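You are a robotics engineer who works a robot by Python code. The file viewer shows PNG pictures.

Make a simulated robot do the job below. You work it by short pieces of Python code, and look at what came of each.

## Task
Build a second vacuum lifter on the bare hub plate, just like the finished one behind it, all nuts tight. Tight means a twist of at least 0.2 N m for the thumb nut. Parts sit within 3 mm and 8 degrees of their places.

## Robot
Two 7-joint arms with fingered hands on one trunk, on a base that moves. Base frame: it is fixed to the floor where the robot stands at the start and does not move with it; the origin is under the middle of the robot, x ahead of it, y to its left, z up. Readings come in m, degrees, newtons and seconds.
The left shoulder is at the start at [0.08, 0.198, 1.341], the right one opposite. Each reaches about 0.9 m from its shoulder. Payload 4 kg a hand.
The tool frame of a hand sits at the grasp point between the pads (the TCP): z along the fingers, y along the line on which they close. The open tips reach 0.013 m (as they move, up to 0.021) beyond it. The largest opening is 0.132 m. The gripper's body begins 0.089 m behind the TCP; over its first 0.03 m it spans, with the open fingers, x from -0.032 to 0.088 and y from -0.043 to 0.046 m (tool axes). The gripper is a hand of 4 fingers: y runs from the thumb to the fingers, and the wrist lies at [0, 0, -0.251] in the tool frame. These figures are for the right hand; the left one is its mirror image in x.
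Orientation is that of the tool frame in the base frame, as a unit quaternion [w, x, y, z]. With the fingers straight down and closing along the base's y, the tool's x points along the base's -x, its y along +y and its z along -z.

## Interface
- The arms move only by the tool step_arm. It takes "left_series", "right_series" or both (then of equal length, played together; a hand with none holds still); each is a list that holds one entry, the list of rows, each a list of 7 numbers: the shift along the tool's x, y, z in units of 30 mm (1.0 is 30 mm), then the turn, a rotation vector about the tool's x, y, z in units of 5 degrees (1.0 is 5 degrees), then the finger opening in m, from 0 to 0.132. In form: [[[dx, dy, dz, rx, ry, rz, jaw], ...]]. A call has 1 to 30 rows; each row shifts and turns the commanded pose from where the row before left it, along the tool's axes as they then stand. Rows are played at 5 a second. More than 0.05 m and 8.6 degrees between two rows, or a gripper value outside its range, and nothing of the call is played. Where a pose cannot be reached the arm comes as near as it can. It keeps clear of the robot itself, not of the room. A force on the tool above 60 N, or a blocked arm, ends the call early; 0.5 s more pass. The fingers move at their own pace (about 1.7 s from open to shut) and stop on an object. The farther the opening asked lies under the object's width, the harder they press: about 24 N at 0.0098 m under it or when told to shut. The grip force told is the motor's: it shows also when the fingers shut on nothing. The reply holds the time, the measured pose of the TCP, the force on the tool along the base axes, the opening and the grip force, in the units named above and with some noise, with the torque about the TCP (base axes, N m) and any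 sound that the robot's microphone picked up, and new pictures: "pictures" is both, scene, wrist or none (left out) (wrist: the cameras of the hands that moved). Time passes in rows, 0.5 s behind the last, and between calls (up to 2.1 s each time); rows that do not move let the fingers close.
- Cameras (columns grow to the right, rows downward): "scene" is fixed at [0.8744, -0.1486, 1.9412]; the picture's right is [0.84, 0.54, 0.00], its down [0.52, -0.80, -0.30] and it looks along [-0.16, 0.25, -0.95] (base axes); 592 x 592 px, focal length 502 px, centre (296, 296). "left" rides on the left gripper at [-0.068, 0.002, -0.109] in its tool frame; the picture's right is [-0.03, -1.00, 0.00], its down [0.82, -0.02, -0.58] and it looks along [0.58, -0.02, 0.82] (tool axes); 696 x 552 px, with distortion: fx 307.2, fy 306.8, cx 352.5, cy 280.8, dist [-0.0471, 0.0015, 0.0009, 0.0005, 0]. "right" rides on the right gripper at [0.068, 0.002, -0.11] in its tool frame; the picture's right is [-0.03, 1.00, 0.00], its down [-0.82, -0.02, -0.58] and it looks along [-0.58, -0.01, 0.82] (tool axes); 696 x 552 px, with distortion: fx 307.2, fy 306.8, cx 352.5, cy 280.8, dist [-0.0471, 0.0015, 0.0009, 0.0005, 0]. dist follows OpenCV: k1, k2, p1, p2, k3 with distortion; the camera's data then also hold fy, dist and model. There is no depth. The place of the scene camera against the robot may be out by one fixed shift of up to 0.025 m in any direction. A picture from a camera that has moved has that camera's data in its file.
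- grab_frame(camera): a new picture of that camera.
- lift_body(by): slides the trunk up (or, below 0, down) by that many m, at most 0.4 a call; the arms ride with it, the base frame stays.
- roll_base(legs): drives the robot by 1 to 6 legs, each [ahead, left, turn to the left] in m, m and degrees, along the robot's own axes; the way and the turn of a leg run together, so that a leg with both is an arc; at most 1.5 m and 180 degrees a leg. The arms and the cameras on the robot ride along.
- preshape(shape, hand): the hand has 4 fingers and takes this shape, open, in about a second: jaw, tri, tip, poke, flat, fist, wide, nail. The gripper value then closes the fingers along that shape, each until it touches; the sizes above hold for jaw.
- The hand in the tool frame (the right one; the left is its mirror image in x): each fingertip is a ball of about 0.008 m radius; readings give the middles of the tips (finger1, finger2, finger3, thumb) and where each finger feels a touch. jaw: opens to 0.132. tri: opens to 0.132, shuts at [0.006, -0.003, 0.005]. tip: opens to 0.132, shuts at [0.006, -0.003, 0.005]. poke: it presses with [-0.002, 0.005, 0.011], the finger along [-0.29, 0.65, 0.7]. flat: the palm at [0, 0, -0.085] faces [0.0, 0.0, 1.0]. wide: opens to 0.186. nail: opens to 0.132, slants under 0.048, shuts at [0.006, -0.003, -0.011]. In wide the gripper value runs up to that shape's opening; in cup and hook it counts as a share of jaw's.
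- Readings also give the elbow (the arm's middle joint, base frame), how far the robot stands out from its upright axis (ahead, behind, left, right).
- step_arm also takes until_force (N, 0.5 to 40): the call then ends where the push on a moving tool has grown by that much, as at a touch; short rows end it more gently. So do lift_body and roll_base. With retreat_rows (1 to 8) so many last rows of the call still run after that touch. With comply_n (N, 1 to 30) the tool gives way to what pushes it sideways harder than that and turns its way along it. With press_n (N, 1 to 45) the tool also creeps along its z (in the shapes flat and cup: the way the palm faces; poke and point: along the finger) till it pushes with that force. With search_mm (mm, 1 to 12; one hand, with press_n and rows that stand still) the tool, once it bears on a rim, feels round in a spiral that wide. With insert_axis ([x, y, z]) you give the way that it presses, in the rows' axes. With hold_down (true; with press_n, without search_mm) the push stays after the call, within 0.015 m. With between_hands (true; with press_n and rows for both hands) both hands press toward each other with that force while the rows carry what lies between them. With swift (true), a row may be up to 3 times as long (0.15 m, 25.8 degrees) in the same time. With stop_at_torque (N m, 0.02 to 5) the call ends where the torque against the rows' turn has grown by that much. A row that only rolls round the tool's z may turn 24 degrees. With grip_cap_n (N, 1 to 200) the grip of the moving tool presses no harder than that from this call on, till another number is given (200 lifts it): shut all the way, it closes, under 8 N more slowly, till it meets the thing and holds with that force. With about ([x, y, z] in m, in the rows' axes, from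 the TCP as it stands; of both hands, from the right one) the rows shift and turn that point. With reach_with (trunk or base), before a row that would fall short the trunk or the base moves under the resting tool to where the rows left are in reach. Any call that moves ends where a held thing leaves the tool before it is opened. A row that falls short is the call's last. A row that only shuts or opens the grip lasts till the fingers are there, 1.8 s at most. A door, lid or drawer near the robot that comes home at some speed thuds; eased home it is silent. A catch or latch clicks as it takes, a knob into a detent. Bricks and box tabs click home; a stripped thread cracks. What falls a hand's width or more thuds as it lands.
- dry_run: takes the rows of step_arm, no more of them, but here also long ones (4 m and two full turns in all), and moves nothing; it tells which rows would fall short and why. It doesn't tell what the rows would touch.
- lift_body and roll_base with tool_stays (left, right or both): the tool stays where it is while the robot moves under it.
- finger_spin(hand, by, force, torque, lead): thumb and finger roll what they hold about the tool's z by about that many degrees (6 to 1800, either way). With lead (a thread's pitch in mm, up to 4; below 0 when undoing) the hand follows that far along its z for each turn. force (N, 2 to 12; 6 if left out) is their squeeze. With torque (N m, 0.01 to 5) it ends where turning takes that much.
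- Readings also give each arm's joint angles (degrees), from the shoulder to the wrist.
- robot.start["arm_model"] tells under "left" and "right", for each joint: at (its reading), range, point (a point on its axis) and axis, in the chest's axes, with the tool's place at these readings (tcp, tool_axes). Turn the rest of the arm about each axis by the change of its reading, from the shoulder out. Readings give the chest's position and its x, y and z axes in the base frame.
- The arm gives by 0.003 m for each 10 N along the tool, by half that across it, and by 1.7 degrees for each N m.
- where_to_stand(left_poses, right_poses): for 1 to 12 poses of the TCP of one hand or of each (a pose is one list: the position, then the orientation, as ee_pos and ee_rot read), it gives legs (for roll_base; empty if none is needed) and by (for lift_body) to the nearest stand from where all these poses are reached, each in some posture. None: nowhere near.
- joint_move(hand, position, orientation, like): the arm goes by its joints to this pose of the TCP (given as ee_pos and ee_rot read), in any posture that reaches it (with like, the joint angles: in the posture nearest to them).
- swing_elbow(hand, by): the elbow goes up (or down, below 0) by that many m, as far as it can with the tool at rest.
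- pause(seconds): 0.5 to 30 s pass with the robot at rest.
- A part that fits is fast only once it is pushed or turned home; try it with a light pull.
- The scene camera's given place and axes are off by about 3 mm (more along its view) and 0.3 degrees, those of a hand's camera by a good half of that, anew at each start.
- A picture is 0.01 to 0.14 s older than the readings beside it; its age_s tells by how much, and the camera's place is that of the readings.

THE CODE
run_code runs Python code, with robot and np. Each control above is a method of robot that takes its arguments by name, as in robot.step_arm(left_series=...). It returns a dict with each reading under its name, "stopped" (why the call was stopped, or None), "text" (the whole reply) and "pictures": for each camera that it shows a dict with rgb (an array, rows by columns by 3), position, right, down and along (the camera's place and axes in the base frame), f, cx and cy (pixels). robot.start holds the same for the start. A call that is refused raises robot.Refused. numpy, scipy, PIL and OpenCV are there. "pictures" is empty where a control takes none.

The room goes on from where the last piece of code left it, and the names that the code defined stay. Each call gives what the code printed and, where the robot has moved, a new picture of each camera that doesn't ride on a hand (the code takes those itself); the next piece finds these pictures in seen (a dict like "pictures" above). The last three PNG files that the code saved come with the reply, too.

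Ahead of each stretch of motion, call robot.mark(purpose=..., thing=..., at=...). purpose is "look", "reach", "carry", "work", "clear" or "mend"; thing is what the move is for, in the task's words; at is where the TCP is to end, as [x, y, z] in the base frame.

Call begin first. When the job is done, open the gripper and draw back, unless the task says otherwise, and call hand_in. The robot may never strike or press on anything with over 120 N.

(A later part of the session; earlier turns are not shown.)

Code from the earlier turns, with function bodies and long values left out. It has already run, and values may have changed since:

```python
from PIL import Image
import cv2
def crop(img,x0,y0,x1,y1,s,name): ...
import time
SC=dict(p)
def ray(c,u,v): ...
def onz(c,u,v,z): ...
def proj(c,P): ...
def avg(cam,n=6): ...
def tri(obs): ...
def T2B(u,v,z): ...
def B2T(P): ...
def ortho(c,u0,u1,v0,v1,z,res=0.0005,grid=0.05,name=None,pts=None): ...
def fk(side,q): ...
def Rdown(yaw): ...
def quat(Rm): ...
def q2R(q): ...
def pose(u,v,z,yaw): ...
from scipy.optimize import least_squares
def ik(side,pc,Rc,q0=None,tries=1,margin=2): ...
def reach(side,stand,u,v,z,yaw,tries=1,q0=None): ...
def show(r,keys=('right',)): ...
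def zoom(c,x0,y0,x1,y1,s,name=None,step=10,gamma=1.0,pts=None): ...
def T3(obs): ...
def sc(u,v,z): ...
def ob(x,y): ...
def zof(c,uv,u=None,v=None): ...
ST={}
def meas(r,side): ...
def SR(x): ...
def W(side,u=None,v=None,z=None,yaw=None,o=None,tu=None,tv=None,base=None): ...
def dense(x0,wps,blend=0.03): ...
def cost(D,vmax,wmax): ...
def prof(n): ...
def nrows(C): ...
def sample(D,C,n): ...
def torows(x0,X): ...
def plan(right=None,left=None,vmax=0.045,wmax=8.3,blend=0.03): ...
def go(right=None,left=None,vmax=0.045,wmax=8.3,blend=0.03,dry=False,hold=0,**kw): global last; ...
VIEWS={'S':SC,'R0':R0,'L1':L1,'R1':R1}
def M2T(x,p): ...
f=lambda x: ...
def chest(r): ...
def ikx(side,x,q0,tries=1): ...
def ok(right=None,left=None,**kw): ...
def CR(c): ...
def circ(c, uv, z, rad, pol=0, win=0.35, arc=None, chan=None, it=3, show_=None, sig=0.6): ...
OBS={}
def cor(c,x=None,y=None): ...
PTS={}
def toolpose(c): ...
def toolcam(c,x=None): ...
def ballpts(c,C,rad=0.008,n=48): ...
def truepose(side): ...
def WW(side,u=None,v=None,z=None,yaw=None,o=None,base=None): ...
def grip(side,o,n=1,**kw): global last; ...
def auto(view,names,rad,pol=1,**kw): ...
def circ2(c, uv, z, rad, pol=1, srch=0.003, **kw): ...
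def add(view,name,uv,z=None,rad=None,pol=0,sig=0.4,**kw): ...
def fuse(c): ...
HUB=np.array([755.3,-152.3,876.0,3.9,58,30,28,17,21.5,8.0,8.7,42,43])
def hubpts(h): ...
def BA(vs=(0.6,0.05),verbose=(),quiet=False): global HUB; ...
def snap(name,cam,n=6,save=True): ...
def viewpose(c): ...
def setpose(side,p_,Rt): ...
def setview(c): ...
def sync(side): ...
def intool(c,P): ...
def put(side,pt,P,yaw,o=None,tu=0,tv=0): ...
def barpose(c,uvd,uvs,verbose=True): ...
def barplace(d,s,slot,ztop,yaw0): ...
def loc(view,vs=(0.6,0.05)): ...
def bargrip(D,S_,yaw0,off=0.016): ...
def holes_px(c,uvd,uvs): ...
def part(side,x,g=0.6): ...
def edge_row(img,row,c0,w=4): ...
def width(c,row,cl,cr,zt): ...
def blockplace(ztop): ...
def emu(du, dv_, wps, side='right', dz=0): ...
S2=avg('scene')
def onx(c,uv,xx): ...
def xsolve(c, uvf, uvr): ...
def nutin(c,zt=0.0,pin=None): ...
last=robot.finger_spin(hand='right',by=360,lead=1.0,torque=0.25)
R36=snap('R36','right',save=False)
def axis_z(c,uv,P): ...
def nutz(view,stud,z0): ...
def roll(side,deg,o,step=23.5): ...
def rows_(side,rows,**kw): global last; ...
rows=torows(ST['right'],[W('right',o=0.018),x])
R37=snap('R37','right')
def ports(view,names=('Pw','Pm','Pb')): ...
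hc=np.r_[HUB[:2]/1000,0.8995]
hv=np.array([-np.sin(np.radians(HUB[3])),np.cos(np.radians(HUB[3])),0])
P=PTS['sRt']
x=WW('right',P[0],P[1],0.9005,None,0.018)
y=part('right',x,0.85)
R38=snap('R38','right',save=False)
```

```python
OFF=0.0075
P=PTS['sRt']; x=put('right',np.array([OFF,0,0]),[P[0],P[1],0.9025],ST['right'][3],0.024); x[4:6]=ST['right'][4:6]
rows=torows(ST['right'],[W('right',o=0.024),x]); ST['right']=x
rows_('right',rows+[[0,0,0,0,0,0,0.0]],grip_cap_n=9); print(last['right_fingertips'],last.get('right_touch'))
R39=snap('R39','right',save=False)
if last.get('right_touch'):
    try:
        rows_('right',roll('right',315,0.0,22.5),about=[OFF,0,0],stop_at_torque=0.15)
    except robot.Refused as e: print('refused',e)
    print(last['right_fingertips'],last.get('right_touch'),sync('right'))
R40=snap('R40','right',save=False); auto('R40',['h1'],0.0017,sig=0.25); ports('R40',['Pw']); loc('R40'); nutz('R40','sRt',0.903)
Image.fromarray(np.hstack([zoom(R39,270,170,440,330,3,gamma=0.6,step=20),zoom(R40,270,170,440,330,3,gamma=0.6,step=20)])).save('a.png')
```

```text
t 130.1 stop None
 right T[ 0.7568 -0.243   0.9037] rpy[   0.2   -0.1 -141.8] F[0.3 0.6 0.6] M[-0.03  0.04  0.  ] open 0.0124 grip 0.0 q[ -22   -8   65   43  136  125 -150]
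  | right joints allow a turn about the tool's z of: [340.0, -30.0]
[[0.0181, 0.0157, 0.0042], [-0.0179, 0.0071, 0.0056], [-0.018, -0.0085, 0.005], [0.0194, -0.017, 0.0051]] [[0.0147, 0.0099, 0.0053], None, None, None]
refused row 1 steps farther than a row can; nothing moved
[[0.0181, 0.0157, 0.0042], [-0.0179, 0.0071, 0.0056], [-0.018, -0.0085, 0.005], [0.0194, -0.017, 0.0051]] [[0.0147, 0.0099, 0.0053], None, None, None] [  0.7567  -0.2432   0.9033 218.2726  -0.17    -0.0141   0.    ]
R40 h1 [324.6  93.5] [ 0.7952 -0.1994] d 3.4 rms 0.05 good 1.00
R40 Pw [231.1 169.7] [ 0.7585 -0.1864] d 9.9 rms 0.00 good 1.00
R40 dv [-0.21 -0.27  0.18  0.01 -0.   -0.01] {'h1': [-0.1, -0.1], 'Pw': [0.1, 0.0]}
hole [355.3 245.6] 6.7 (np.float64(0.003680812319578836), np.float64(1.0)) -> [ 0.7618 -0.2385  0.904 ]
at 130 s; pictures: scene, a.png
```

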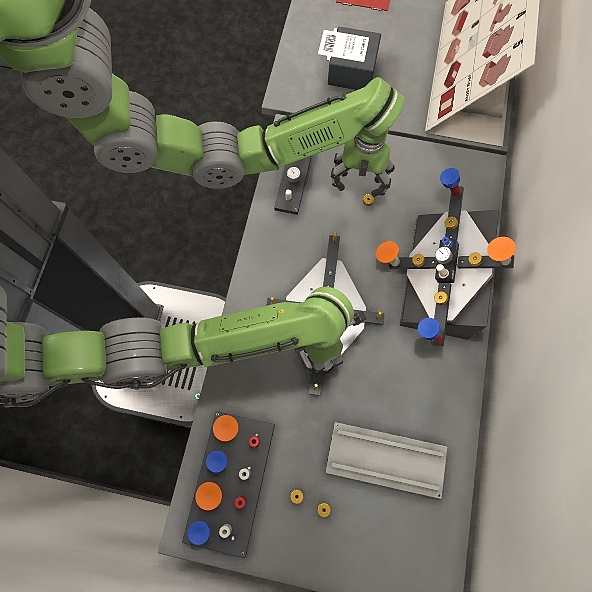

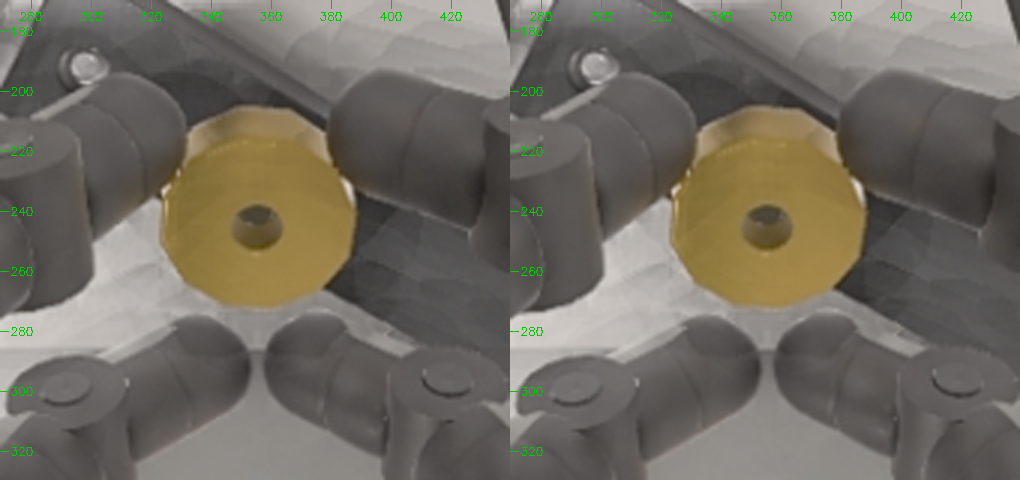

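```python
rows_('right',[[0,0,0,0,0,0,0.0]]*2); print(last['right_fingertips'],last.get('right_touch'))
if last['right_grasp_force']>3:
    try:
        rows_('right',roll('right',315,0.0,21),about=[OFF,0,0],stop_at_torque=0.15,swift=True)
    except robot.Refused as e: print('refused',e)
    print(last['right_fingertips'],last.get('right_touch'),sync('right'))
R40=snap('R40','right',save=False); auto('R40',['h1'],0.0017,sig=0.25); ports('R40',['Pw']); loc('R40'); nutz('R40','sRt',0.903)
zoom(R40,170,30,540,330,3,'a.png',gamma=0.6,step=20);
```

```text
t 131.0 stop None
 right T[ 0.757  -0.2428  0.9037] rpy[   0.2   -0.1 -141.8] F[1.2 0.5 0.1] M[ 0.02 -0.05  0.03] open 0.0088 grip 5.5 q[ -22   -8   65   43  136  125 -150]
  | right joints allow a turn about the tool's z of: [340.0, -30.0]
[[0.0173, 0.0147, 0.0045], [-0.0186, 0.0046, 0.0051], [-0.0172, -0.0072, 0.0056], [0.0185, -0.0147, 0.0053]] [[0.0146, 0.0098, 0.0053], None, None, [0.016, -0.0098, 0.0052]]
t 134.7 stop None
 right T[ 0.7605 -0.2404  0.9018] rpy[  0.    0.3 -97. ] F[ 2.4 14.  -0.1] M[-0.03  0.06 -0.01] open 0.0048 grip 8.8 q[-22  13  18  82 121 147 150]
  | right joints allow a turn about the tool's z of: [20.0, -340.0]
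[[0.0184, 0.0066, 0.0025], [-0.0178, 0.0046, 0.0045], [-0.0184, -0.0059, 0.0051], [0.0188, -0.0069, 0.0031]] [[0.014, 0.0039, 0.0037], None, None, [0.013, -0.0045, 0.0033]] [  0.7608  -0.2409   0.9018 -96.9962   0.2876  -0.0446   0.    ]
R40 h1 [427.6 126. ] [ 0.7954 -0.1994] d 3.5 rms 0.03 good 1.00
R40 Pw [325.8 112.1] [ 0.7588 -0.1866] d 10.0 rms 0.00 good 1.00
R40 dv [-0.21 -0.24 -0.11  0.   -0.   -0.  ] {'h1': [-0.0, 0.0], 'Pw': [-0.0, -0.0]}
hole [358.5 256.2] 6.6 (np.float64(0.005467793084677026), np.float64(1.0)) -> [ 0.7618 -0.2385  0.9033]
at 135 s; pictures: scene, a.png
```

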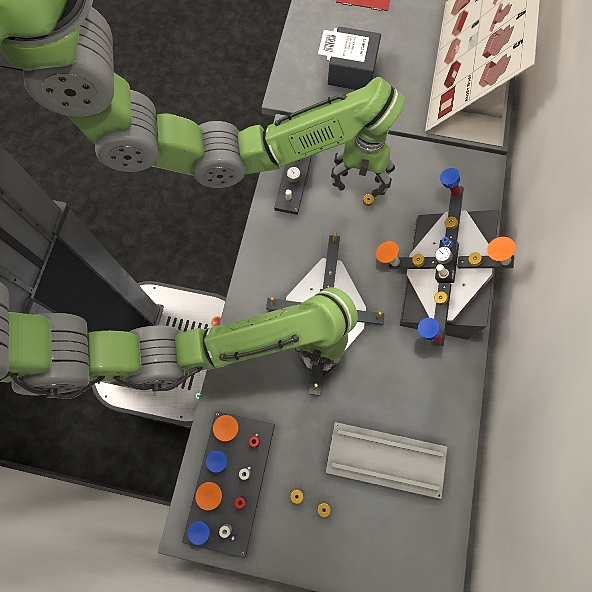

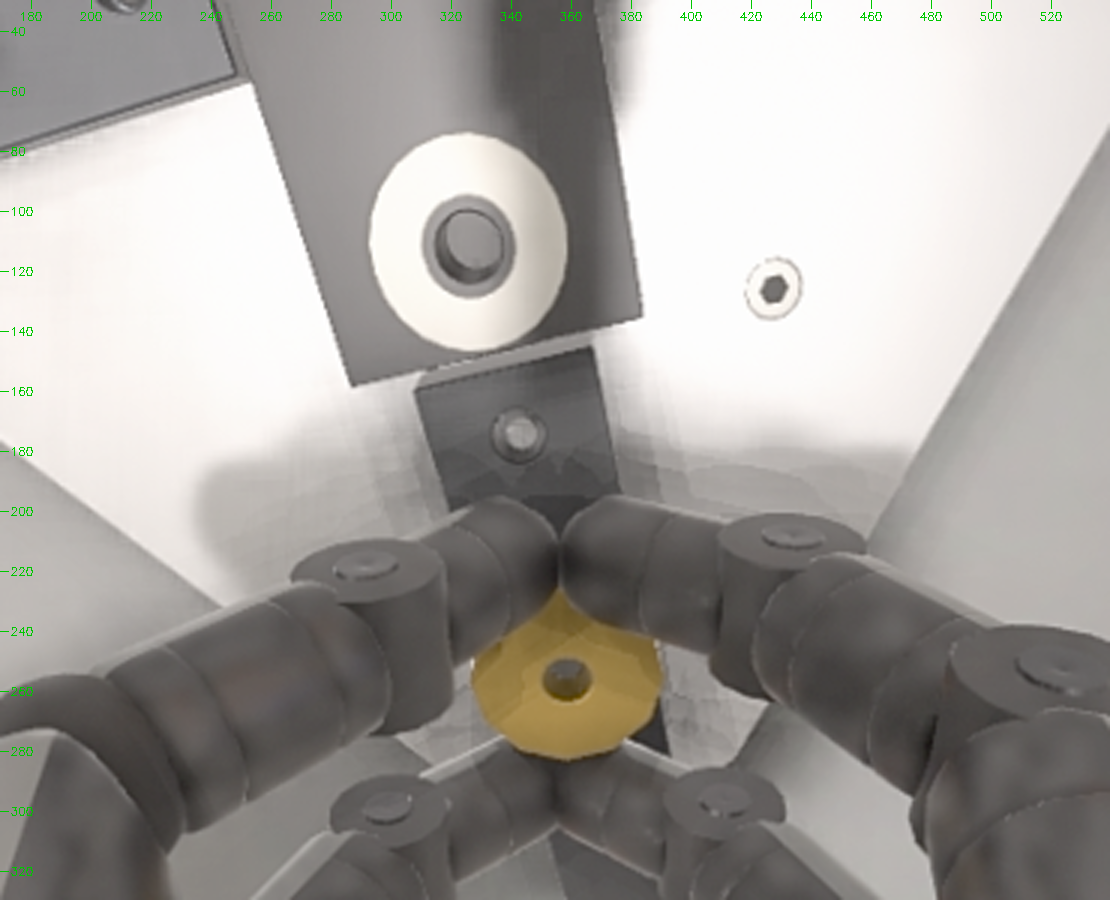

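```python
def allow(side):
    import re
    k=side+" joints allow a turn about the tool's z of"
    return last.get(k)
def spin_back(side,P,yaw1,z,off,o=0.018,step=23.5):
    # open, centre on the stud, unwind, and end with the nut 'off' in front of the TCP
    sg=1 if side=='right' else -1
    x0=ST[side].copy(); n=int(np.ceil(abs(yaw1-x0[3])/step))
    d0=x0[:2]-P[:2]; X=[W(side,o=o+0.006)]
    for i in range(1,n+1):
        yaw=x0[3]+(yaw1-x0[3])*i/n; k=max(0,(i-(n-2))/2)
        x=put(side,np.array([sg*off*k,0,0]),[P[0],P[1],z],yaw,o+0.008*k); x[4:6]=x0[4:6]*0.5
        if i==1: x[:2]+=d0*0.4; x[6]=o+0.003
        X.append(x)
    rows=torows(x0,X)
    global last
    last=robot.step_arm(**{side+'_series':[rows]},swift=True); ST[side]=X[-1].copy(); show(last,(side,))
    return last
def spin_fwd(side,P,deg,z,off,cap=8,tq=0.2,step=22,g=0.7,pitch=0.001):
    sg=1 if side=='right' else -1
    sync(side); x=put(side,np.array([sg*off,0,0]),[P[0],P[1],z],ST[side][3],ST[side][6]); x[4:6]=ST[side][4:6]
    e=(x-ST[side])[:3]*1000; y=ST[side]+(x-ST[side])*g; y[6]=0.0; print('corr',e.round(1))
    rows=torows(ST[side],[y]); ST[side]=y
    n=int(np.ceil(deg/step)); w=np.ones(n); w[0]=0.5; w[-1]=0.6; n2=int(np.ceil(deg/step+0.9)); w=np.r_[0.5,np.ones(n2-2),0.6]; w*=deg/w.sum()
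    rows+=[[0,0,0,0,0,0,0.0]]+[[0,0,float(pitch*a/360/0.03),0,0,float(a/5),0.0] for a in w]
    rows_(side,rows,about=[sg*off,0,0],stop_at_torque=tq,swift=True,grip_cap_n=cap); print(last[side+'_fingertips'],last.get(side+'_touch')); print(sync(side))
def nutcheck(name,side,stud,z0,lm=('h1','h2')):
    c=snap(name,side,n=4,save=False); cc=cor(c)
    for n in lm:
        uv=proj(cc,T2B(*PTS[n]))[0]
        if 10<uv[0]<685 and 10<uv[1]<185: auto(name,[n],0.0017,sig=0.25)
    ports(name,[n for n in ('Pw','Pb') if 10<proj(cc,T2B(*PTS[n]))[0][1]<185]); loc(name); return nutz(name,stud,z0)
P=PTS['sRt']; setview(R40); ST['right'][1]-=0.002
spin_back('right',P,228,0.9025,0.011)
spin_fwd('right',P,330,0.9025,0.011)
nutcheck('R41','right','sRt',0.9025); zoom(VIEWS['R41'],240,160,470,340,3,'a.png',gamma=0.6,step=20);
```

```text
t 140.8 stop None
 right T[ 0.754  -0.2507  0.9038] rpy[   0.3   -0.2 -132.1] F[-0.5  1.2  1. ] M[0.03 0.01 0.01] open 0.0270 grip 0.1 q[ -21   -8   65   44  135  126 -161]
  | right joints allow a turn about the tool's z of: [350.0, -10.0]
corr [ 0.3  3.8 -1. ]
t 145.0 stop None
 right T[ 0.7625 -0.2447  0.9022] rpy[   0.     0.3 -102. ] F[ 9.  18.3  0.1] M[ 0.06 -0.01 -0.05] open 0.0068 grip 8.2 q[-21  14  15  84 120 148 153]
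  | right joints allow a turn about the tool's z of: [20.0, -340.0]
[[0.0175, 0.0077, 0.0048], [-0.0184, 0.0061, 0.0045], [-0.0182, -0.0048, 0.0058], [0.0192, -0.0101, 0.0025]] [[0.0143, 0.0061, 0.0054], None, None, [0.0134, -0.0092, 0.0028]]
[   0.7626   -0.2444    0.9018 -102.0428    0.2187   -0.0967    0.    ]
R41 h1 [413.1 116.3] [ 0.7956 -0.2014] d 3.5 rms 0.03 good 1.00
R41 Pw [305.  110.5] [ 0.7591 -0.1881] d 9.9 rms 0.00 good 1.00
R41 dv [-0.84 -1.38 -1.03  0.04  0.01 -0.03] {'h1': [0.1, -0.9], 'Pw': [-0.1, 0.4]}
hole [352.1 252.2] 6.6 (np.float64(0.03818925429156751), np.float64(1.0)) -> [ 0.7614 -0.2384  0.9029]
at 145 s; pictures: scene, a.png
```

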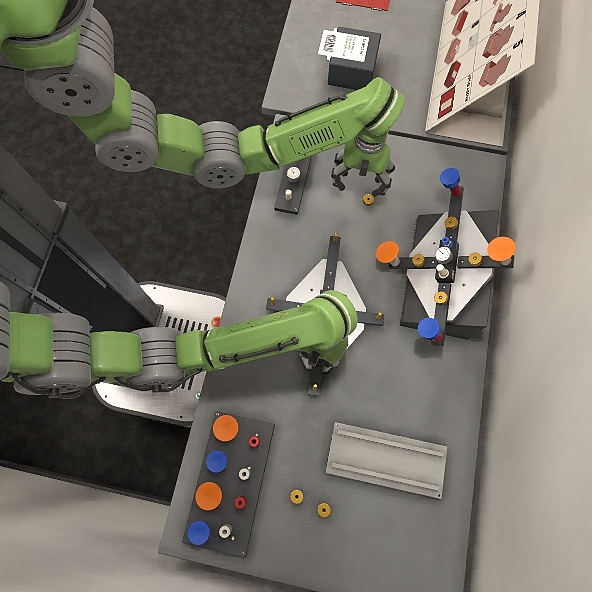

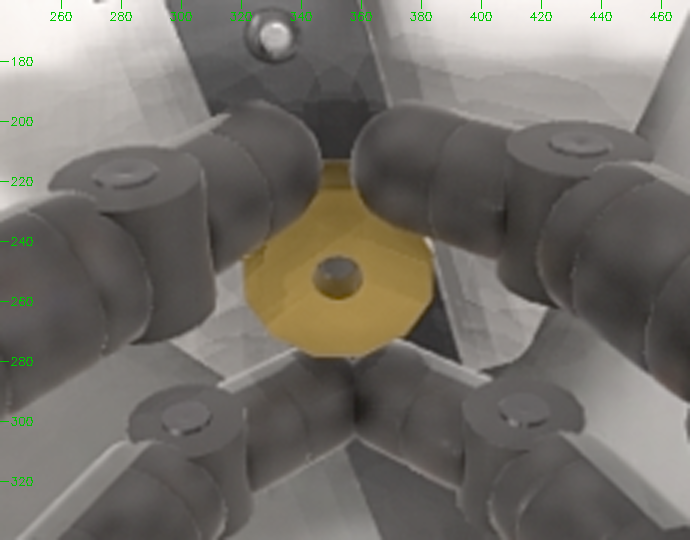

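```python
def holezoom(views,s=12,name='a.png'):
    ims=[]
    for v,uv in views:
        u0,v0=int(uv[0])-14,int(uv[1])-14; sub=VIEWS[v]['rgb'][v0:v0+28,u0:u0+28].astype(float); lo,hi=sub.min(),sub.max()
        c=dict(VIEWS[v]); c['rgb']=np.clip((VIEWS[v]['rgb']-lo)/(hi-lo)*255,0,255).astype(np.uint8)
        ims.append(zoom(c,u0,v0,u0+28,v0+28,s,step=5))
    Image.fromarray(np.hstack(ims)).save(name)
holezoom([('R35',(354.5,217.5)),('R36',(352.7,259)),('R40',(358.5,256.2)),('R41',(352.1,252.2))],10)
R41=VIEWS['R41']
print(onx(R41,(302,299),-0.0105),onx(R41,(414,297),-0.0105),onx(R41,(281,217),0.0255),onx(R41,(433,207),0.0255))
```

```text
[-10.5 -21.9 -12.2] [-10.5  22.3 -12.5] [ 25.5 -24.1 -14.7] [25.5 26.  -9.5]
at 145 s; pictures: a.png
```

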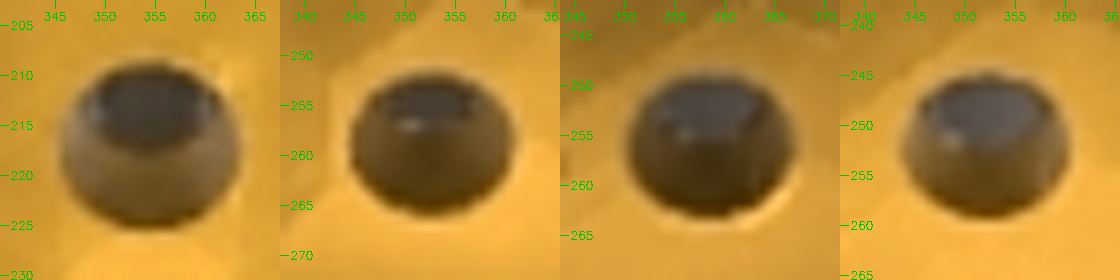

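```python
def nutpose(side,C,yaw,off,z,o,tilt):
    sg=1 if side=='right' else -1
    x=put(side,np.array([sg*off,0,0]),[C[0],C[1],z],yaw,o); x[4:6]=tilt; return x
def play(side,X,**kw):
    global last
    rows=torows(ST[side],X); last=robot.step_arm(**{side+'_series':[rows]},**kw)
    ST[side]=X[-1].copy()
    if last['stopped']:
        import re
        k=int(re.search(r'row (\d+)',last['stopped']).group(1)); ST[side]=X[min(k,len(X))-1].copy(); sync(side)
    show(last,(side,)); return last
def ramp(deg,step):
    n=int(np.ceil(abs(deg)/step+0.9)); w=np.r_[0.5,np.ones(n-2),0.6]; return np.cumsum(w)/w.sum()
def back(side,C,yaw1,off,z,o=0.018,o_end=0.030,first=True,step=24):
    x0=ST[side].copy(); tilt=x0[4:6]; f=ramp(yaw1-x0[3],step); n=len(f); X=[W(side,o=o_end)] if first else []
    xs=nutpose(side,C,x0[3],0,z,o,tilt); d0=x0[:3]-xs[:3]
    for i,a in enumerate(f):
        k=max(0,(i+1-(n-2))/2); j=max(0,1-(i+1)/2)
        x=nutpose(side,C,x0[3]+(yaw1-x0[3])*a,off*k,z,o+(o_end-o)*max(min(1,k*1.6),j),tilt); x[:3]+=d0*j; X.append(x)
    return play(side,X,swift=True)
def fwd(side,C,yaw1,off,z,oc=0.013,tq=0.2,step=23,cap=200,pitch=0.001):
    x0=ST[side].copy(); X=[W(side,o=oc)]
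    xs=nutpose(side,C,x0[3],off,z,oc,x0[4:6]); d0=x0[:3]-xs[:3]
    for a in ramp(yaw1-x0[3],step):
        x=nutpose(side,C,x0[3]+(yaw1-x0[3])*a,off,z-pitch*a*abs(yaw1-x0[3])/360,oc,x0[4:6]); x[:3]+=d0*max(0,1-4*a); X.append(x)
    r=play(side,X,swift=True,stop_at_torque=tq,grip_cap_n=cap); print(r[side+'_fingertips'],r.get(side+'_touch')); return r
def centre_err(side,P,off):
    sg=1 if side=='right' else -1
    p_,Rt=truepose(side); p_=(p_+np.array(last[side+'_ee_pos']))/2; e=Rt.T@(T2B(*P)-p_); print('stud in tool',(e[:2]*1000).round(1),'tcp z %.4f'%p_[2]); return e
grip('right',0.026); print(sync('right')); C=PTS['sRt'][:2].copy()
back('right',C,228,0.013,0.9025,first=False); centre_err('right',P,0.013)
fwd('right',C,-104,0.013,0.9025); centre_err('right',P,0.013)
nutcheck('R42','right','sRt',0.9015); holezoom([('R42',proj(cor(VIEWS['R42']),T2B(P[0],P[1],0.9015))[0])])
```

```text
t 147.4 stop None
 right T[ 0.7627 -0.2426  0.9038] rpy[  -0.1    0.2 -102.8] F[-0.1 -0.4  0.6] M[-0.01  0.    0.02] open 0.0268 grip 0.0 q[-22  14  15  83 120 148 155]
  | right joints allow a turn about the tool's z of: [20.0, -340.0]
[   0.7622   -0.2427    0.9033 -102.7523    0.1504   -0.0469    0.026 ]
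t 150.9 stop None
 right T[ 0.751  -0.2563  0.9011] rpy[   0.2   -0.1 -130.9] F[0.4 0.1 0. ] M[-0.03  0.    0.01] open 0.0294 grip 0.0 q[ -20   -9   63   48  135  127 -164]
  | right joints allow a turn about the tool's z of: [350.0, -10.0]
stud in tool [20.8 -3.9] tcp z 0.9008
t 154.9 stop stopped in row 13 (right hand): the held thing left the tool; the commanded pose is now the measured one
 right T[ 0.7695 -0.243   0.8995] rpy[ 0.1  0.7 15.5] F[-2.2 -0.2  2. ] M[0.03 0.07 0.05] open 0.0140 grip 0.0 q[-21   9  29  71 125 141  41]
  | right joints allow a turn about the tool's z of: [130.0, -230.0] | stopped in row 13 (right hand): the held thing left the tool; the commanded pose is now the measured one
[[0.0181, 0.0172, 0.0066], [-0.0179, 0.0154, 0.005], [-0.0175, -0.0138, 0.0052], [0.0195, -0.0138, 0.0053]] [[0.0139, 0.0151, 0.0091], None, None, None]
stud in tool [5.7 6. ] tcp z 0.8993
Traceback (most recent call last):
  File "code68", line 33, in nutcheck
    ports(name,[n for n in ('Pw','Pb') if 10<proj(cc,T2B(*PTS[n]))[0][1]<185]); loc(name); return nutz(name,stud,z0)
                                                                                ~~~^^^^^^
  File "code25", line 6, in loc
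    s=least_squares(f,np.zeros(6),loss='soft_l1',f_scale=2.0); c['dv']=s.x
  File "code25", line 5, in <lambda>
    f=lambda y: np.r_[((proj(cor(c,None,y),P)-b)/sg).ravel(),y/([vs[0]]*3+[vs[1]]*3)]
                        ~~~~^^^^^^^^^^^^^^^^^
  File "code2", line 20, in proj
    P=np.atleast_2d(P)-np.array(c['position'])
      ~~~~~~~~~~~~~~~~^~~~~~~~~~~~~~~~~~~~~~~~
ValueError: operands could not be broadcast together with shapes (1,0) (3,)
at 155 s; pictures: scene
```

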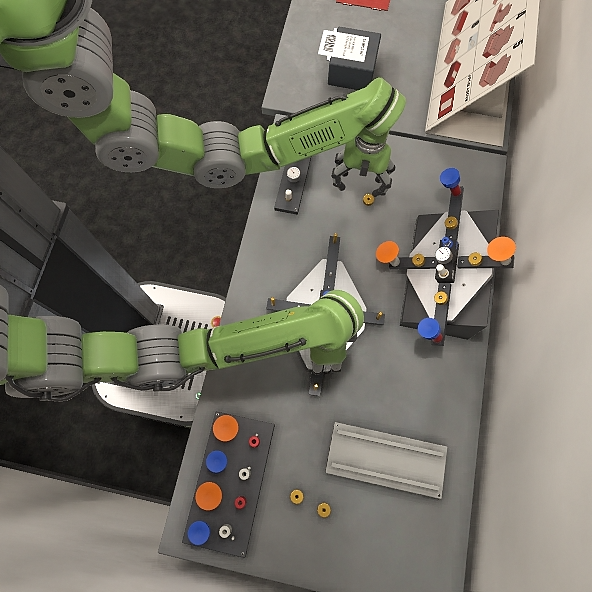

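```python
import re,ast
def dtips(side,rows):
    t=robot.dry_run(**{side+'_series':[rows]})['text']
    return np.array(ast.literal_eval(re.search(side+r' fingertips at the last pose[^:]*: (\[\[.*\]\])',t).group(1)))
def cmdpose(side,n=6):
    Rt=truepose(side)[1]; rng=np.random.default_rng(1); o=float(np.clip(ST[side][6],0,0.132)); A=[];Bz=[];Bx=[]
    for i in range(n):
        d=rng.uniform(-0.002,0.002,3)
        a=dtips(side,[[*map(float,d/0.03),0,0,0,o]]).mean(0)-Rt@d
        b=dtips(side,[[*map(float,d/0.03),0,0,36,o]]).mean(0)-Rt@d
        A.append((a+b)/2)
        if i<2:
            Bz.append(dtips(side,[[*map(float,(d+[0,0,-1.0])/0.03),0,0,0,o]]).mean(0)-Rt@d-a)
            Bx.append(dtips(side,[[*map(float,(d+[1.0,0,0])/0.03),0,0,0,o]]).mean(0)-Rt@d-a)
    zz=-np.mean(Bz,0); zz/=np.linalg.norm(zz); xx=np.mean(Bx,0); xx-=zz*(xx@zz); xx/=np.linalg.norm(xx)
    return np.mean(A,0)-zz*np.mean(last[side+'_fingertips'],0)[2],np.stack([xx,np.cross(zz,xx),zz],1)
t0=time.time()
for s_ in ('right','left'):
    print(s_,'meas',sync(s_)); print('   cmd',setpose(s_,*cmdpose(s_)))
print(time.time()-t0)
Image.fromarray(VIEWS['R42']['rgb']).save('a.png')
```

```text
right meas [ 0.769  -0.2428  0.8993 15.5626 -0.1468  0.5969  0.013 ]
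   cmd [ 0.7674 -0.2431  0.8982 15.4879 -0.1595  0.4223  0.013 ]
left meas [ 0.775   0.1417  0.9324 89.9201 -0.1511  0.111   0.06  ]
   cmd [ 0.7731  0.141   0.934  90.0682 -0.0006 -0.0612  0.06  ]
28.517085552215576
at 155 s; pictures: scene, a.png
```

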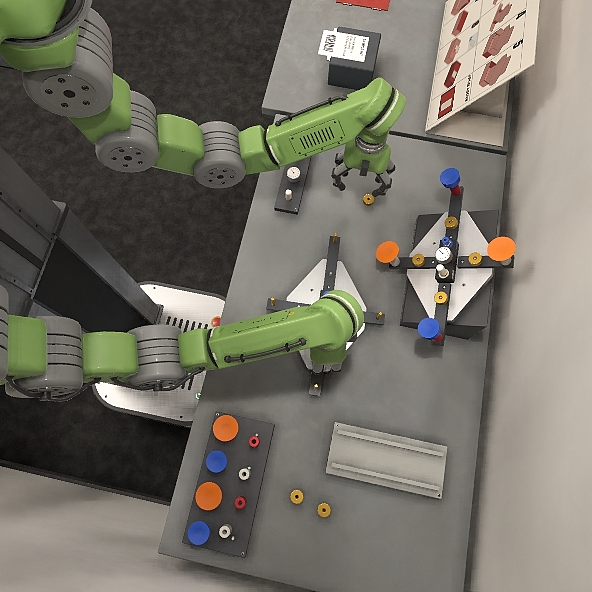

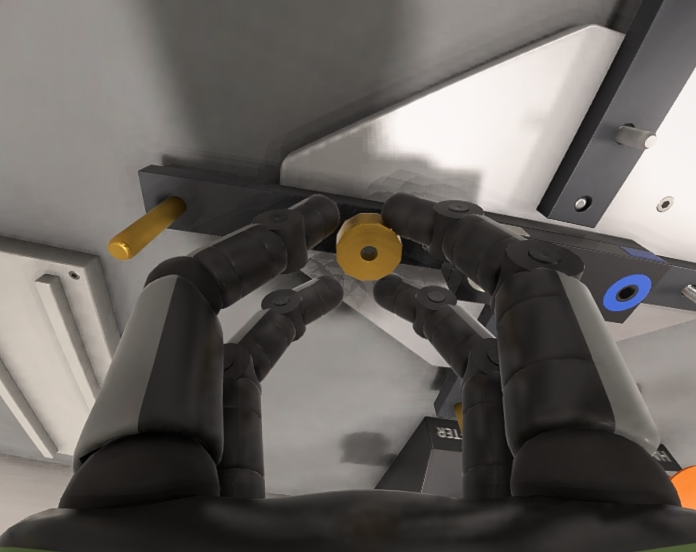

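```python
LOG=[]
def log(side,tag=''):
    p_,Rt=truepose(side); p_=B2T((p_+np.array(last[side+'_ee_pos']))/2); e=(p_-ST[side][:3])*1000
    LOG.append((side,tag,ST[side].copy(),e,last[side+'_joint angles'])); print('   meas-cmd',tag,e.round(1)); return e
def back(side,C,yaw1,off,z,o=0.018,o_end=0.030,first=True,step=24):
    x0=ST[side].copy(); f=ramp(yaw1-x0[3],step); n=len(f); X=[W(side,o=o_end)] if first else []
    xs=nutpose(side,C,x0[3],0,z,o,(0,0)); d0=x0-xs; d0[3]=d0[6]=0
    for i,a in enumerate(f):
        k=max(0,(i+1-(n-2))/2); j=max(0,1-(i+1)/2)
        x=nutpose(side,C,x0[3]+(yaw1-x0[3])*a,off*k,z,o+(o_end-o)*max(min(1,k*1.6),j),(0,0)); x+=d0*j; X.append(x)
    return play(side,X,swift=True)
def play(side,X,**kw):
    global last
    rows=torows(ST[side],X); last=robot.step_arm(**{side+'_series':[rows]},**kw)
    ST[side]=X[-1].copy()
    if last['stopped']:
        k=int(re.search(r'row (\d+)',last['stopped']).group(1)); ST[side]=X[min(k,len(X))-1].copy(); setpose(side,*cmdpose(side,4))
    show(last,(side,)); return last
back('right',C,228,0.013,0.902); centre_err('right',P,0.013); log('right','back')
def nutcheck(name,side,stud,z0):
    c=snap(name,side,n=4,save=False); cc=cor(c)
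    def vis(n):
        uv=proj(cc,T2B(*PTS[n]))[0]; return 12<uv[0]<683 and 12<uv[1]<185
    for n in ('h1','h2'):
        if vis(n): auto(name,[n],0.0017,sig=0.25)
    ports(name,[n for n in ('Pw','Pb') if vis(n)])
    if any(v==name for v,p_ in OBS): loc(name)
    h=nutz(name,stud,z0); holezoom([(name,h[0])]); return h
nutcheck('R43','right','sRt',0.9015);
```

```text
t 158.0 stop None
 right T[ 0.7528 -0.2483  0.9006] rpy[   0.1    0.1 -131.9] F[-1.3 -0.3 -0.4] M[ 0.01 -0.03 -0.01] open 0.0301 grip 0.0 q[ -21   -7   61   48  134  128 -162]
  | right joints allow a turn about the tool's z of: [350.0, -10.0]
stud in tool [12.9  0.6] tcp z 0.9006
   meas-cmd back [-0.4  0.5 -1.4]
R43 h1 [354.   72.7] [ 0.796  -0.2006] d 3.4 rms 0.05 good 1.00
R43 h2 [25.4 47.9] [ 0.7179 -0.1101] d 3.5 rms 0.05 good 1.00
R43 Pw [244.8 131.7] [ 0.7595 -0.1877] d 9.8 rms 0.00 good 1.00
R43 dv [-1.43 -0.03 -0.87  0.01 -0.04 -0.03] {'h1': [-0.2, -0.0], 'h2': [-0.1, 0.0], 'Pw': [0.3, 0.0]}
hole [361.3 232.8] 6.7 (np.float64(0.025093779203113176), np.float64(1.0)) -> [ 0.7619 -0.2385  0.9023]
at 158 s; pictures: scene, a.png
```

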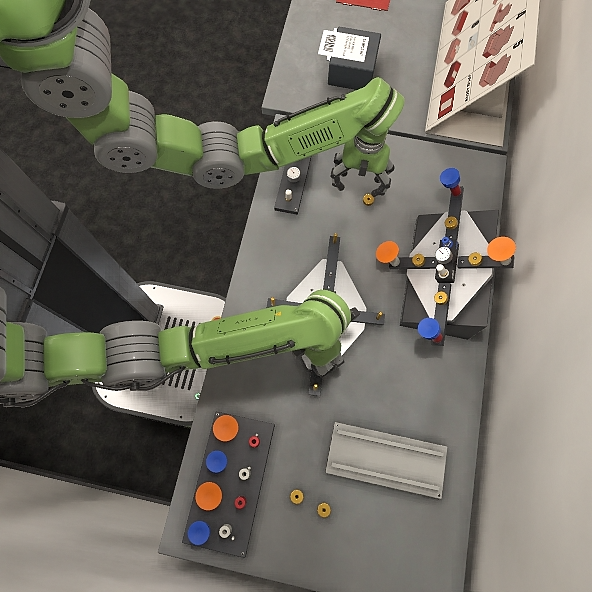

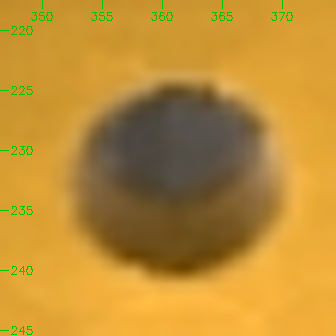

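```python
S3=avg('scene',8); S3['cam']='scene'
def shift(a,b,box):
    x0,y0,x1,y1=box; A=a['rgb'][y0:y1,x0:x1].astype(np.float32).mean(2); B=b['rgb'][y0:y1,x0:x1].astype(np.float32).mean(2)
    M=np.eye(2,3,dtype=np.float32); cv2.findTransformECC(A,B,M,cv2.MOTION_TRANSLATION,(3,200,1e-6),None,1); return M[:,2].round(2)
for n,bx in dict(hubL=(305,228,350,285),hubF=(358,305,390,330),hubN=(262,292,290,312),model=(400,160,520,300),rack=(330,420,450,500)).items(): print(n,shift(S2,S3,bx))
print(last['robot x, y, heading'])
```

```text
hubL [0.37 0.76]
hubF [0.44 0.62]
hubN [0.54 0.35]
model [-0.  0.]
rack [0.01 0.01]
[0.3157, -0.1076, 21.4]
at 158 s; pictures: none, as the robot has not moved
```

```python
HN=list(hubpts(HUB))+['Pw','Pm','Pb']
def Rz2(a): a=np.radians(a); return np.array([[np.cos(a),-np.sin(a),0],[np.sin(a),np.cos(a),0],[0,0,1]])
HP=np.array([HUB[0]/1000,HUB[1]/1000,HUB[3]])
HL={k:Rz2(-HP[2])@(PTS[k]-[HP[0],HP[1],0]) for k in HN}
HP0=HP.copy()
def hubset(hp):
    global HP; HP=np.array(hp)
    for k in HL: PTS[k]=Rz2(hp[2])@HL[k]+[hp[0],hp[1],0]
def hubfit(views,sc=None):
    I={v:[(HL[p],OBS[w,p][0],OBS[w,p][1]) for w,p in OBS if w==v and p in HL] for v in views}
    def f(x):
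        res=[]; hp=HP+x[:3]*[1e-3,1e-3,1]
        for i,v in enumerate(views):
            y=x[3+6*i:9+6*i]; c=cor(VIEWS[v],None,y); res.append(y/([0.6]*3+[0.05]*3))
            for l,uv,sg in I[v]: res.append((proj(c,T2B(*(Rz2(hp[2])@l+[hp[0],hp[1],0])))[0]-uv)/sg)
        if sc:
            for l,d in sc:
                a=proj(cor(SC),T2B(*(Rz2(HP0[2])@l+[HP0[0],HP0[1],0])))[0]; b=proj(cor(SC),T2B(*(Rz2(hp[2])@l+[hp[0],hp[1],0])))[0]; res.append((b-a-d)/0.1)
        res.append(x[:3]/[5,5,2]); return np.concatenate(res)
    s=least_squares(f,np.zeros(3+6*len(views)),loss='soft_l1',f_scale=2.0); print('hub moved',s.x[:3].round(2),'max res',abs(s.fun).max().round(1))
    hubset(HP+s.x[:3]*[1e-3,1e-3,1])
    for i,v in enumerate(views): VIEWS[v]['dv']=s.x[3+6*i:9+6*i]; print(v,VIEWS[v]['dv'].round(2))
def scshift(S_): return [(np.array(l),shift(S2,S_,bx)) for l,bx in [((0,0.125,0.882),(305,228,350,285)),((0.10,0,0.885),(358,305,390,330)),((-0.10,0,0.885),(262,292,290,312))]]
hubfit(['R41','R43'],scshift(S3)); print(HP,PTS['sRt'])
P=PTS['sRt']; C=P[:2].copy()
fwd('right',C,-104,0.013,0.9025); centre_err('right',P,0.013); log('right','fwd')
nutcheck('R44','right','sRt',0.9015);
```

```text
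hub moved [ 1.09 -1.11 -0.1 ] max res 3.0
R41 [ 0.37 -0.71 -0.54  0.03  0.02 -0.02]
R43 [ 0.08  0.08 -0.83  0.01 -0.05  0.01]
[ 0.7570401  -0.15469312  3.88309294] [ 0.76280581 -0.23963685  0.8991557 ]
t 162.6 stop None
 right T[ 0.7589 -0.251   0.901 ] rpy[  -0.1    0.1 -104.3] F[-0.5  1.9  0.8] M[-0.01  0.03  0.03] open 0.0154 grip 6.9 q[-21  14  13  86 120 148 155]
  | right joints allow a turn about the tool's z of: [20.0, -350.0]
[[0.0177, 0.017, 0.0055], [-0.0185, 0.0057, 0.0014], [-0.0177, -0.0072, 0.0021], [0.018, -0.0164, 0.0048]] [[0.0162, 0.0113, 0.0052], None, None, [0.016, -0.0106, 0.0049]]
stud in tool [11.4  1.1] tcp z 0.9007
   meas-cmd fwd [-0.7  1.8 -0.8]
R44 h1 [415.6  92.2] [ 0.7957 -0.2007] d 3.5 rms 0.05 good 1.00
R44 Pw [301.   87.6] [ 0.7589 -0.1877] d 10.0 rms 0.00 good 1.00
R44 dv [ 0.55 -0.65  0.12  0.01  0.01 -0.01] {'h1': [-0.1, -0.1], 'Pw': [0.1, 0.1]}
hole [357.2 236.3] 6.6 (np.float64(0.007596633170940713), np.float64(1.0)) -> [ 0.7628 -0.2396  0.9014]
at 163 s; pictures: scene, a.png
```

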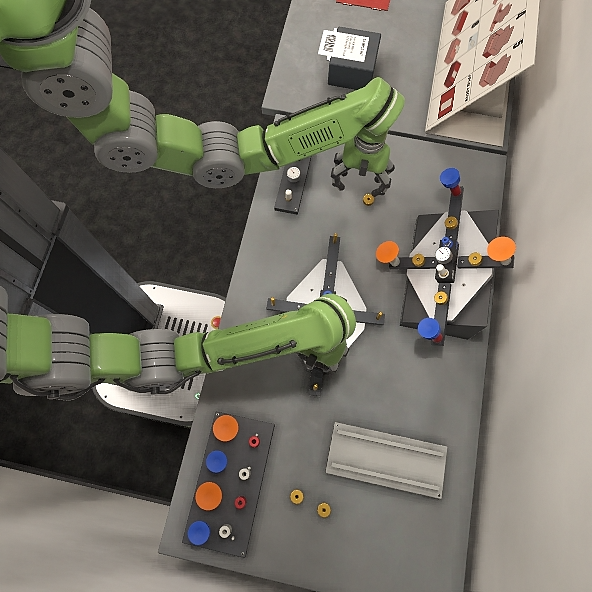

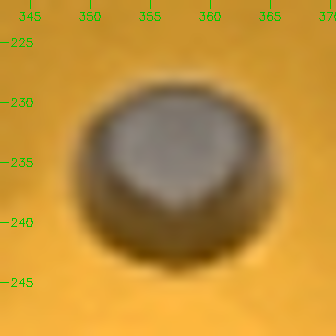

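```python
for i in range(2):
    back('right',C,228,0.013,0.902); log('right','back')
    r=fwd('right',C,-104,0.013,0.902); centre_err('right',P,0.013); log('right','fwd')
    nutcheck('R45','right','sRt',0.9005-0.001*i)
    if r['stopped']: break
```

```text
t 167.2 stop None
 right T[ 0.7547 -0.2488  0.9018] rpy[   0.2   -0.1 -132.1] F[-0.5 -0.1 -0.2] M[ 0.   -0.02  0.  ] open 0.0296 grip 0.0 q[ -21   -7   60   49  134  128 -162]
  | right joints allow a turn about the tool's z of: [350.0, -10.0]
   meas-cmd back [ 0.6  0.7 -0.4]
t 171.7 stop None
 right T[ 0.76   -0.2502  0.8997] rpy[  -0.3    0.2 -103.8] F[0.6 5.9 1. ] M[ 0.04 -0.01  0.03] open 0.0143 grip 6.3 q[-20  15  13  86 120 148 154]
  | right joints allow a turn about the tool's z of: [20.0, -350.0]
[[0.0183, 0.0157, 0.0046], [-0.018, 0.0078, 0.0026], [-0.0179, -0.0082, 0.002], [0.0183, -0.017, 0.0052]] [[0.0158, 0.0105, 0.005], None, None, [0.0163, -0.0105, 0.0045]]
stud in tool [10.6 -0.4] tcp z 0.8995
   meas-cmd fwd [ 1.   2.2 -1.6]
R45 h1 [415.8  94.1] [ 0.7967 -0.2005] d 3.5 rms 0.05 good 1.00
R45 Pw [301.   88.6] [ 0.7602 -0.1875] d 9.9 rms 0.00 good 1.00
R45 dv [-0.51  0.06 -0.16  0.01  0.   -0.01] {'h1': [0.0, -0.1], 'Pw': [-0.0, 0.1]}
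hole [356.3 236.8] 6.6 (np.float64(0.04621895600296906), np.float64(1.0)) -> [ 0.7628 -0.2396  0.9005]
t 177.2 stop None
 right T[ 0.7555 -0.2491  0.8994] rpy[  -0.1   -0.2 -132. ] F[ 0.3 -0.  -0.4] M[ 0.02 -0.02  0.01] open 0.0297 grip 0.0 q[ -21   -6   60   49  134  128 -162]
  | right joints allow a turn about the tool's z of: [350.0, -10.0]
   meas-cmd back [ 1.4  0.4 -3. ]
t 181.7 stop None
 right T[ 0.76   -0.2511  0.899 ] rpy[  -0.2    0.3 -103.7] F[-0.8  4.5 -0.5] M[ 0.03 -0.01  0.04] open 0.0156 grip 6.4 q[-20  15  12  86 120 148 154]
  | right joints allow a turn about the tool's z of: [20.0, -340.0]
[[0.0178, 0.0163, 0.0052], [-0.0184, 0.0061, 0.0021], [-0.0178, -0.0091, 0.002], [0.0194, -0.017, 0.0053]] [[0.0169, 0.0106, 0.0051], None, None, [0.0167, -0.0121, 0.0052]]
stud in tool [11.7 -0.1] tcp z 0.8985
   meas-cmd fwd [ 0.5  1.2 -2.5]
R45 h1 [416.   92.5] [ 0.796  -0.2008] d 3.4 rms 0.05 good 1.00
R45 Pw [299.7  86.3] [ 0.7594 -0.1879] d 9.9 rms 0.00 good 1.00
R45 dv [ 0.06 -0.45 -0.3   0.01  0.   -0.  ] {'h1': [0.0, -0.1], 'Pw': [-0.0, 0.0]}
hole [355.6 236.1] 6.6 (np.float64(0.046306234097564986), np.float64(1.0)) -> [ 0.7629 -0.2397  0.9001]
at 182 s; pictures: scene, a.png
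```

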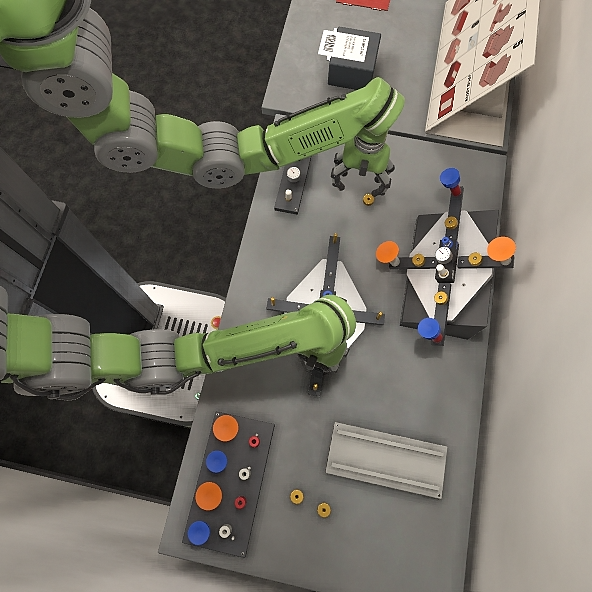

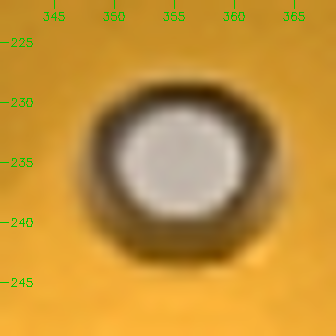

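```python
back('right',C,228,0.013,0.9028); log('right','back')
r=fwd('right',C,-104,0.013,0.9028,tq=0.1); centre_err('right',P,0.013); log('right','fwd')
nutcheck('R46','right','sRt',0.899);
```

```text
t 187.2 stop None
 right T[ 0.7535 -0.2497  0.9007] rpy[   0.    -0.2 -131.9] F[-0.5 -0.  -0.1] M[ 0.03  0.02 -0.01] open 0.0312 grip 0.0 q[ -21   -7   60   49  134  128 -162]
  | right joints allow a turn about the tool's z of: [350.0, -10.0]
   meas-cmd back [-0.3 -0.  -2.8]
t 190.8 stop stopped in row 9 (right hand): the held thing left the tool; the commanded pose is now the measured one
 right T[ 0.7621 -0.2325  0.9034] rpy[ -0.3   0.9 108.2] F[ 2.4 -5.2  0.9] M[-0.06  0.    0.08] open 0.0134 grip 0.1 q[-23   3  41  63 128 136 -46]
  | right joints allow a turn about the tool's z of: [230.0, -140.0] | stopped in row 9 (right hand): the held thing left the tool; the commanded pose is now the measured one
[[0.018, 0.0158, 0.0062], [-0.0184, 0.0148, 0.0057], [-0.0182, -0.0137, 0.0046], [0.0189, -0.0146, 0.0049]] [[0.0131, 0.0138, 0.0062], None, None, None]
stud in tool [6.5 2. ] tcp z 0.9030
   meas-cmd fwd [ 1.3 -1.6  0.2]
hole [361.7 234.2] 7.1 (np.float64(0.21760331015763723), np.float64(0.6458333333333334)) -> [ 0.7624 -0.2398  0.8937]
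at 191 s; pictures: scene, a.png
```

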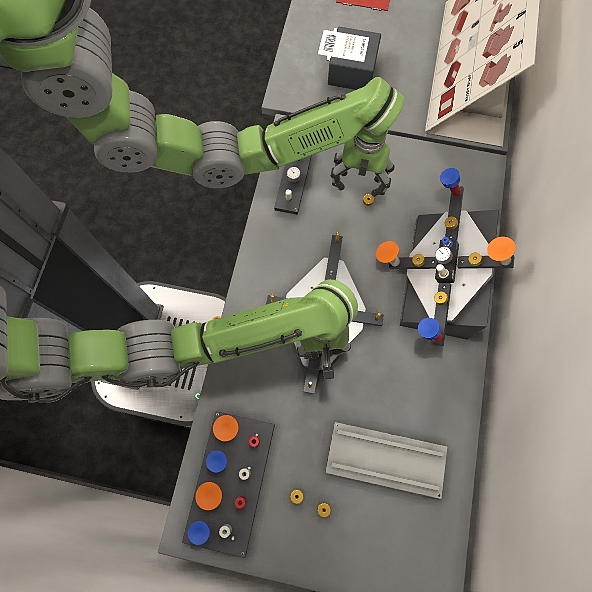

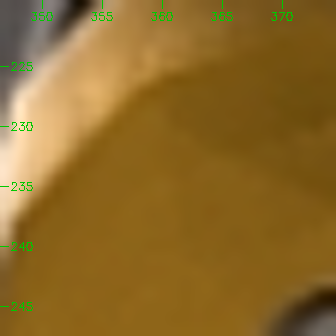

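```python
R46=VIEWS['R46']; Image.fromarray(R46['rgb']).save('a.png')
S4=avg('scene',8); S4['cam']='scene'
Image.fromarray(np.hstack([zoom(S3,255,220,400,410,4,step=20),zoom(S4,255,220,400,410,4,step=20)])).save('b.png')
zoom(R46,270,170,470,420,4,'c.png',gamma=0.7,step=20);
```

```text
at 191 s; pictures: a.png, b.png, c.png
```

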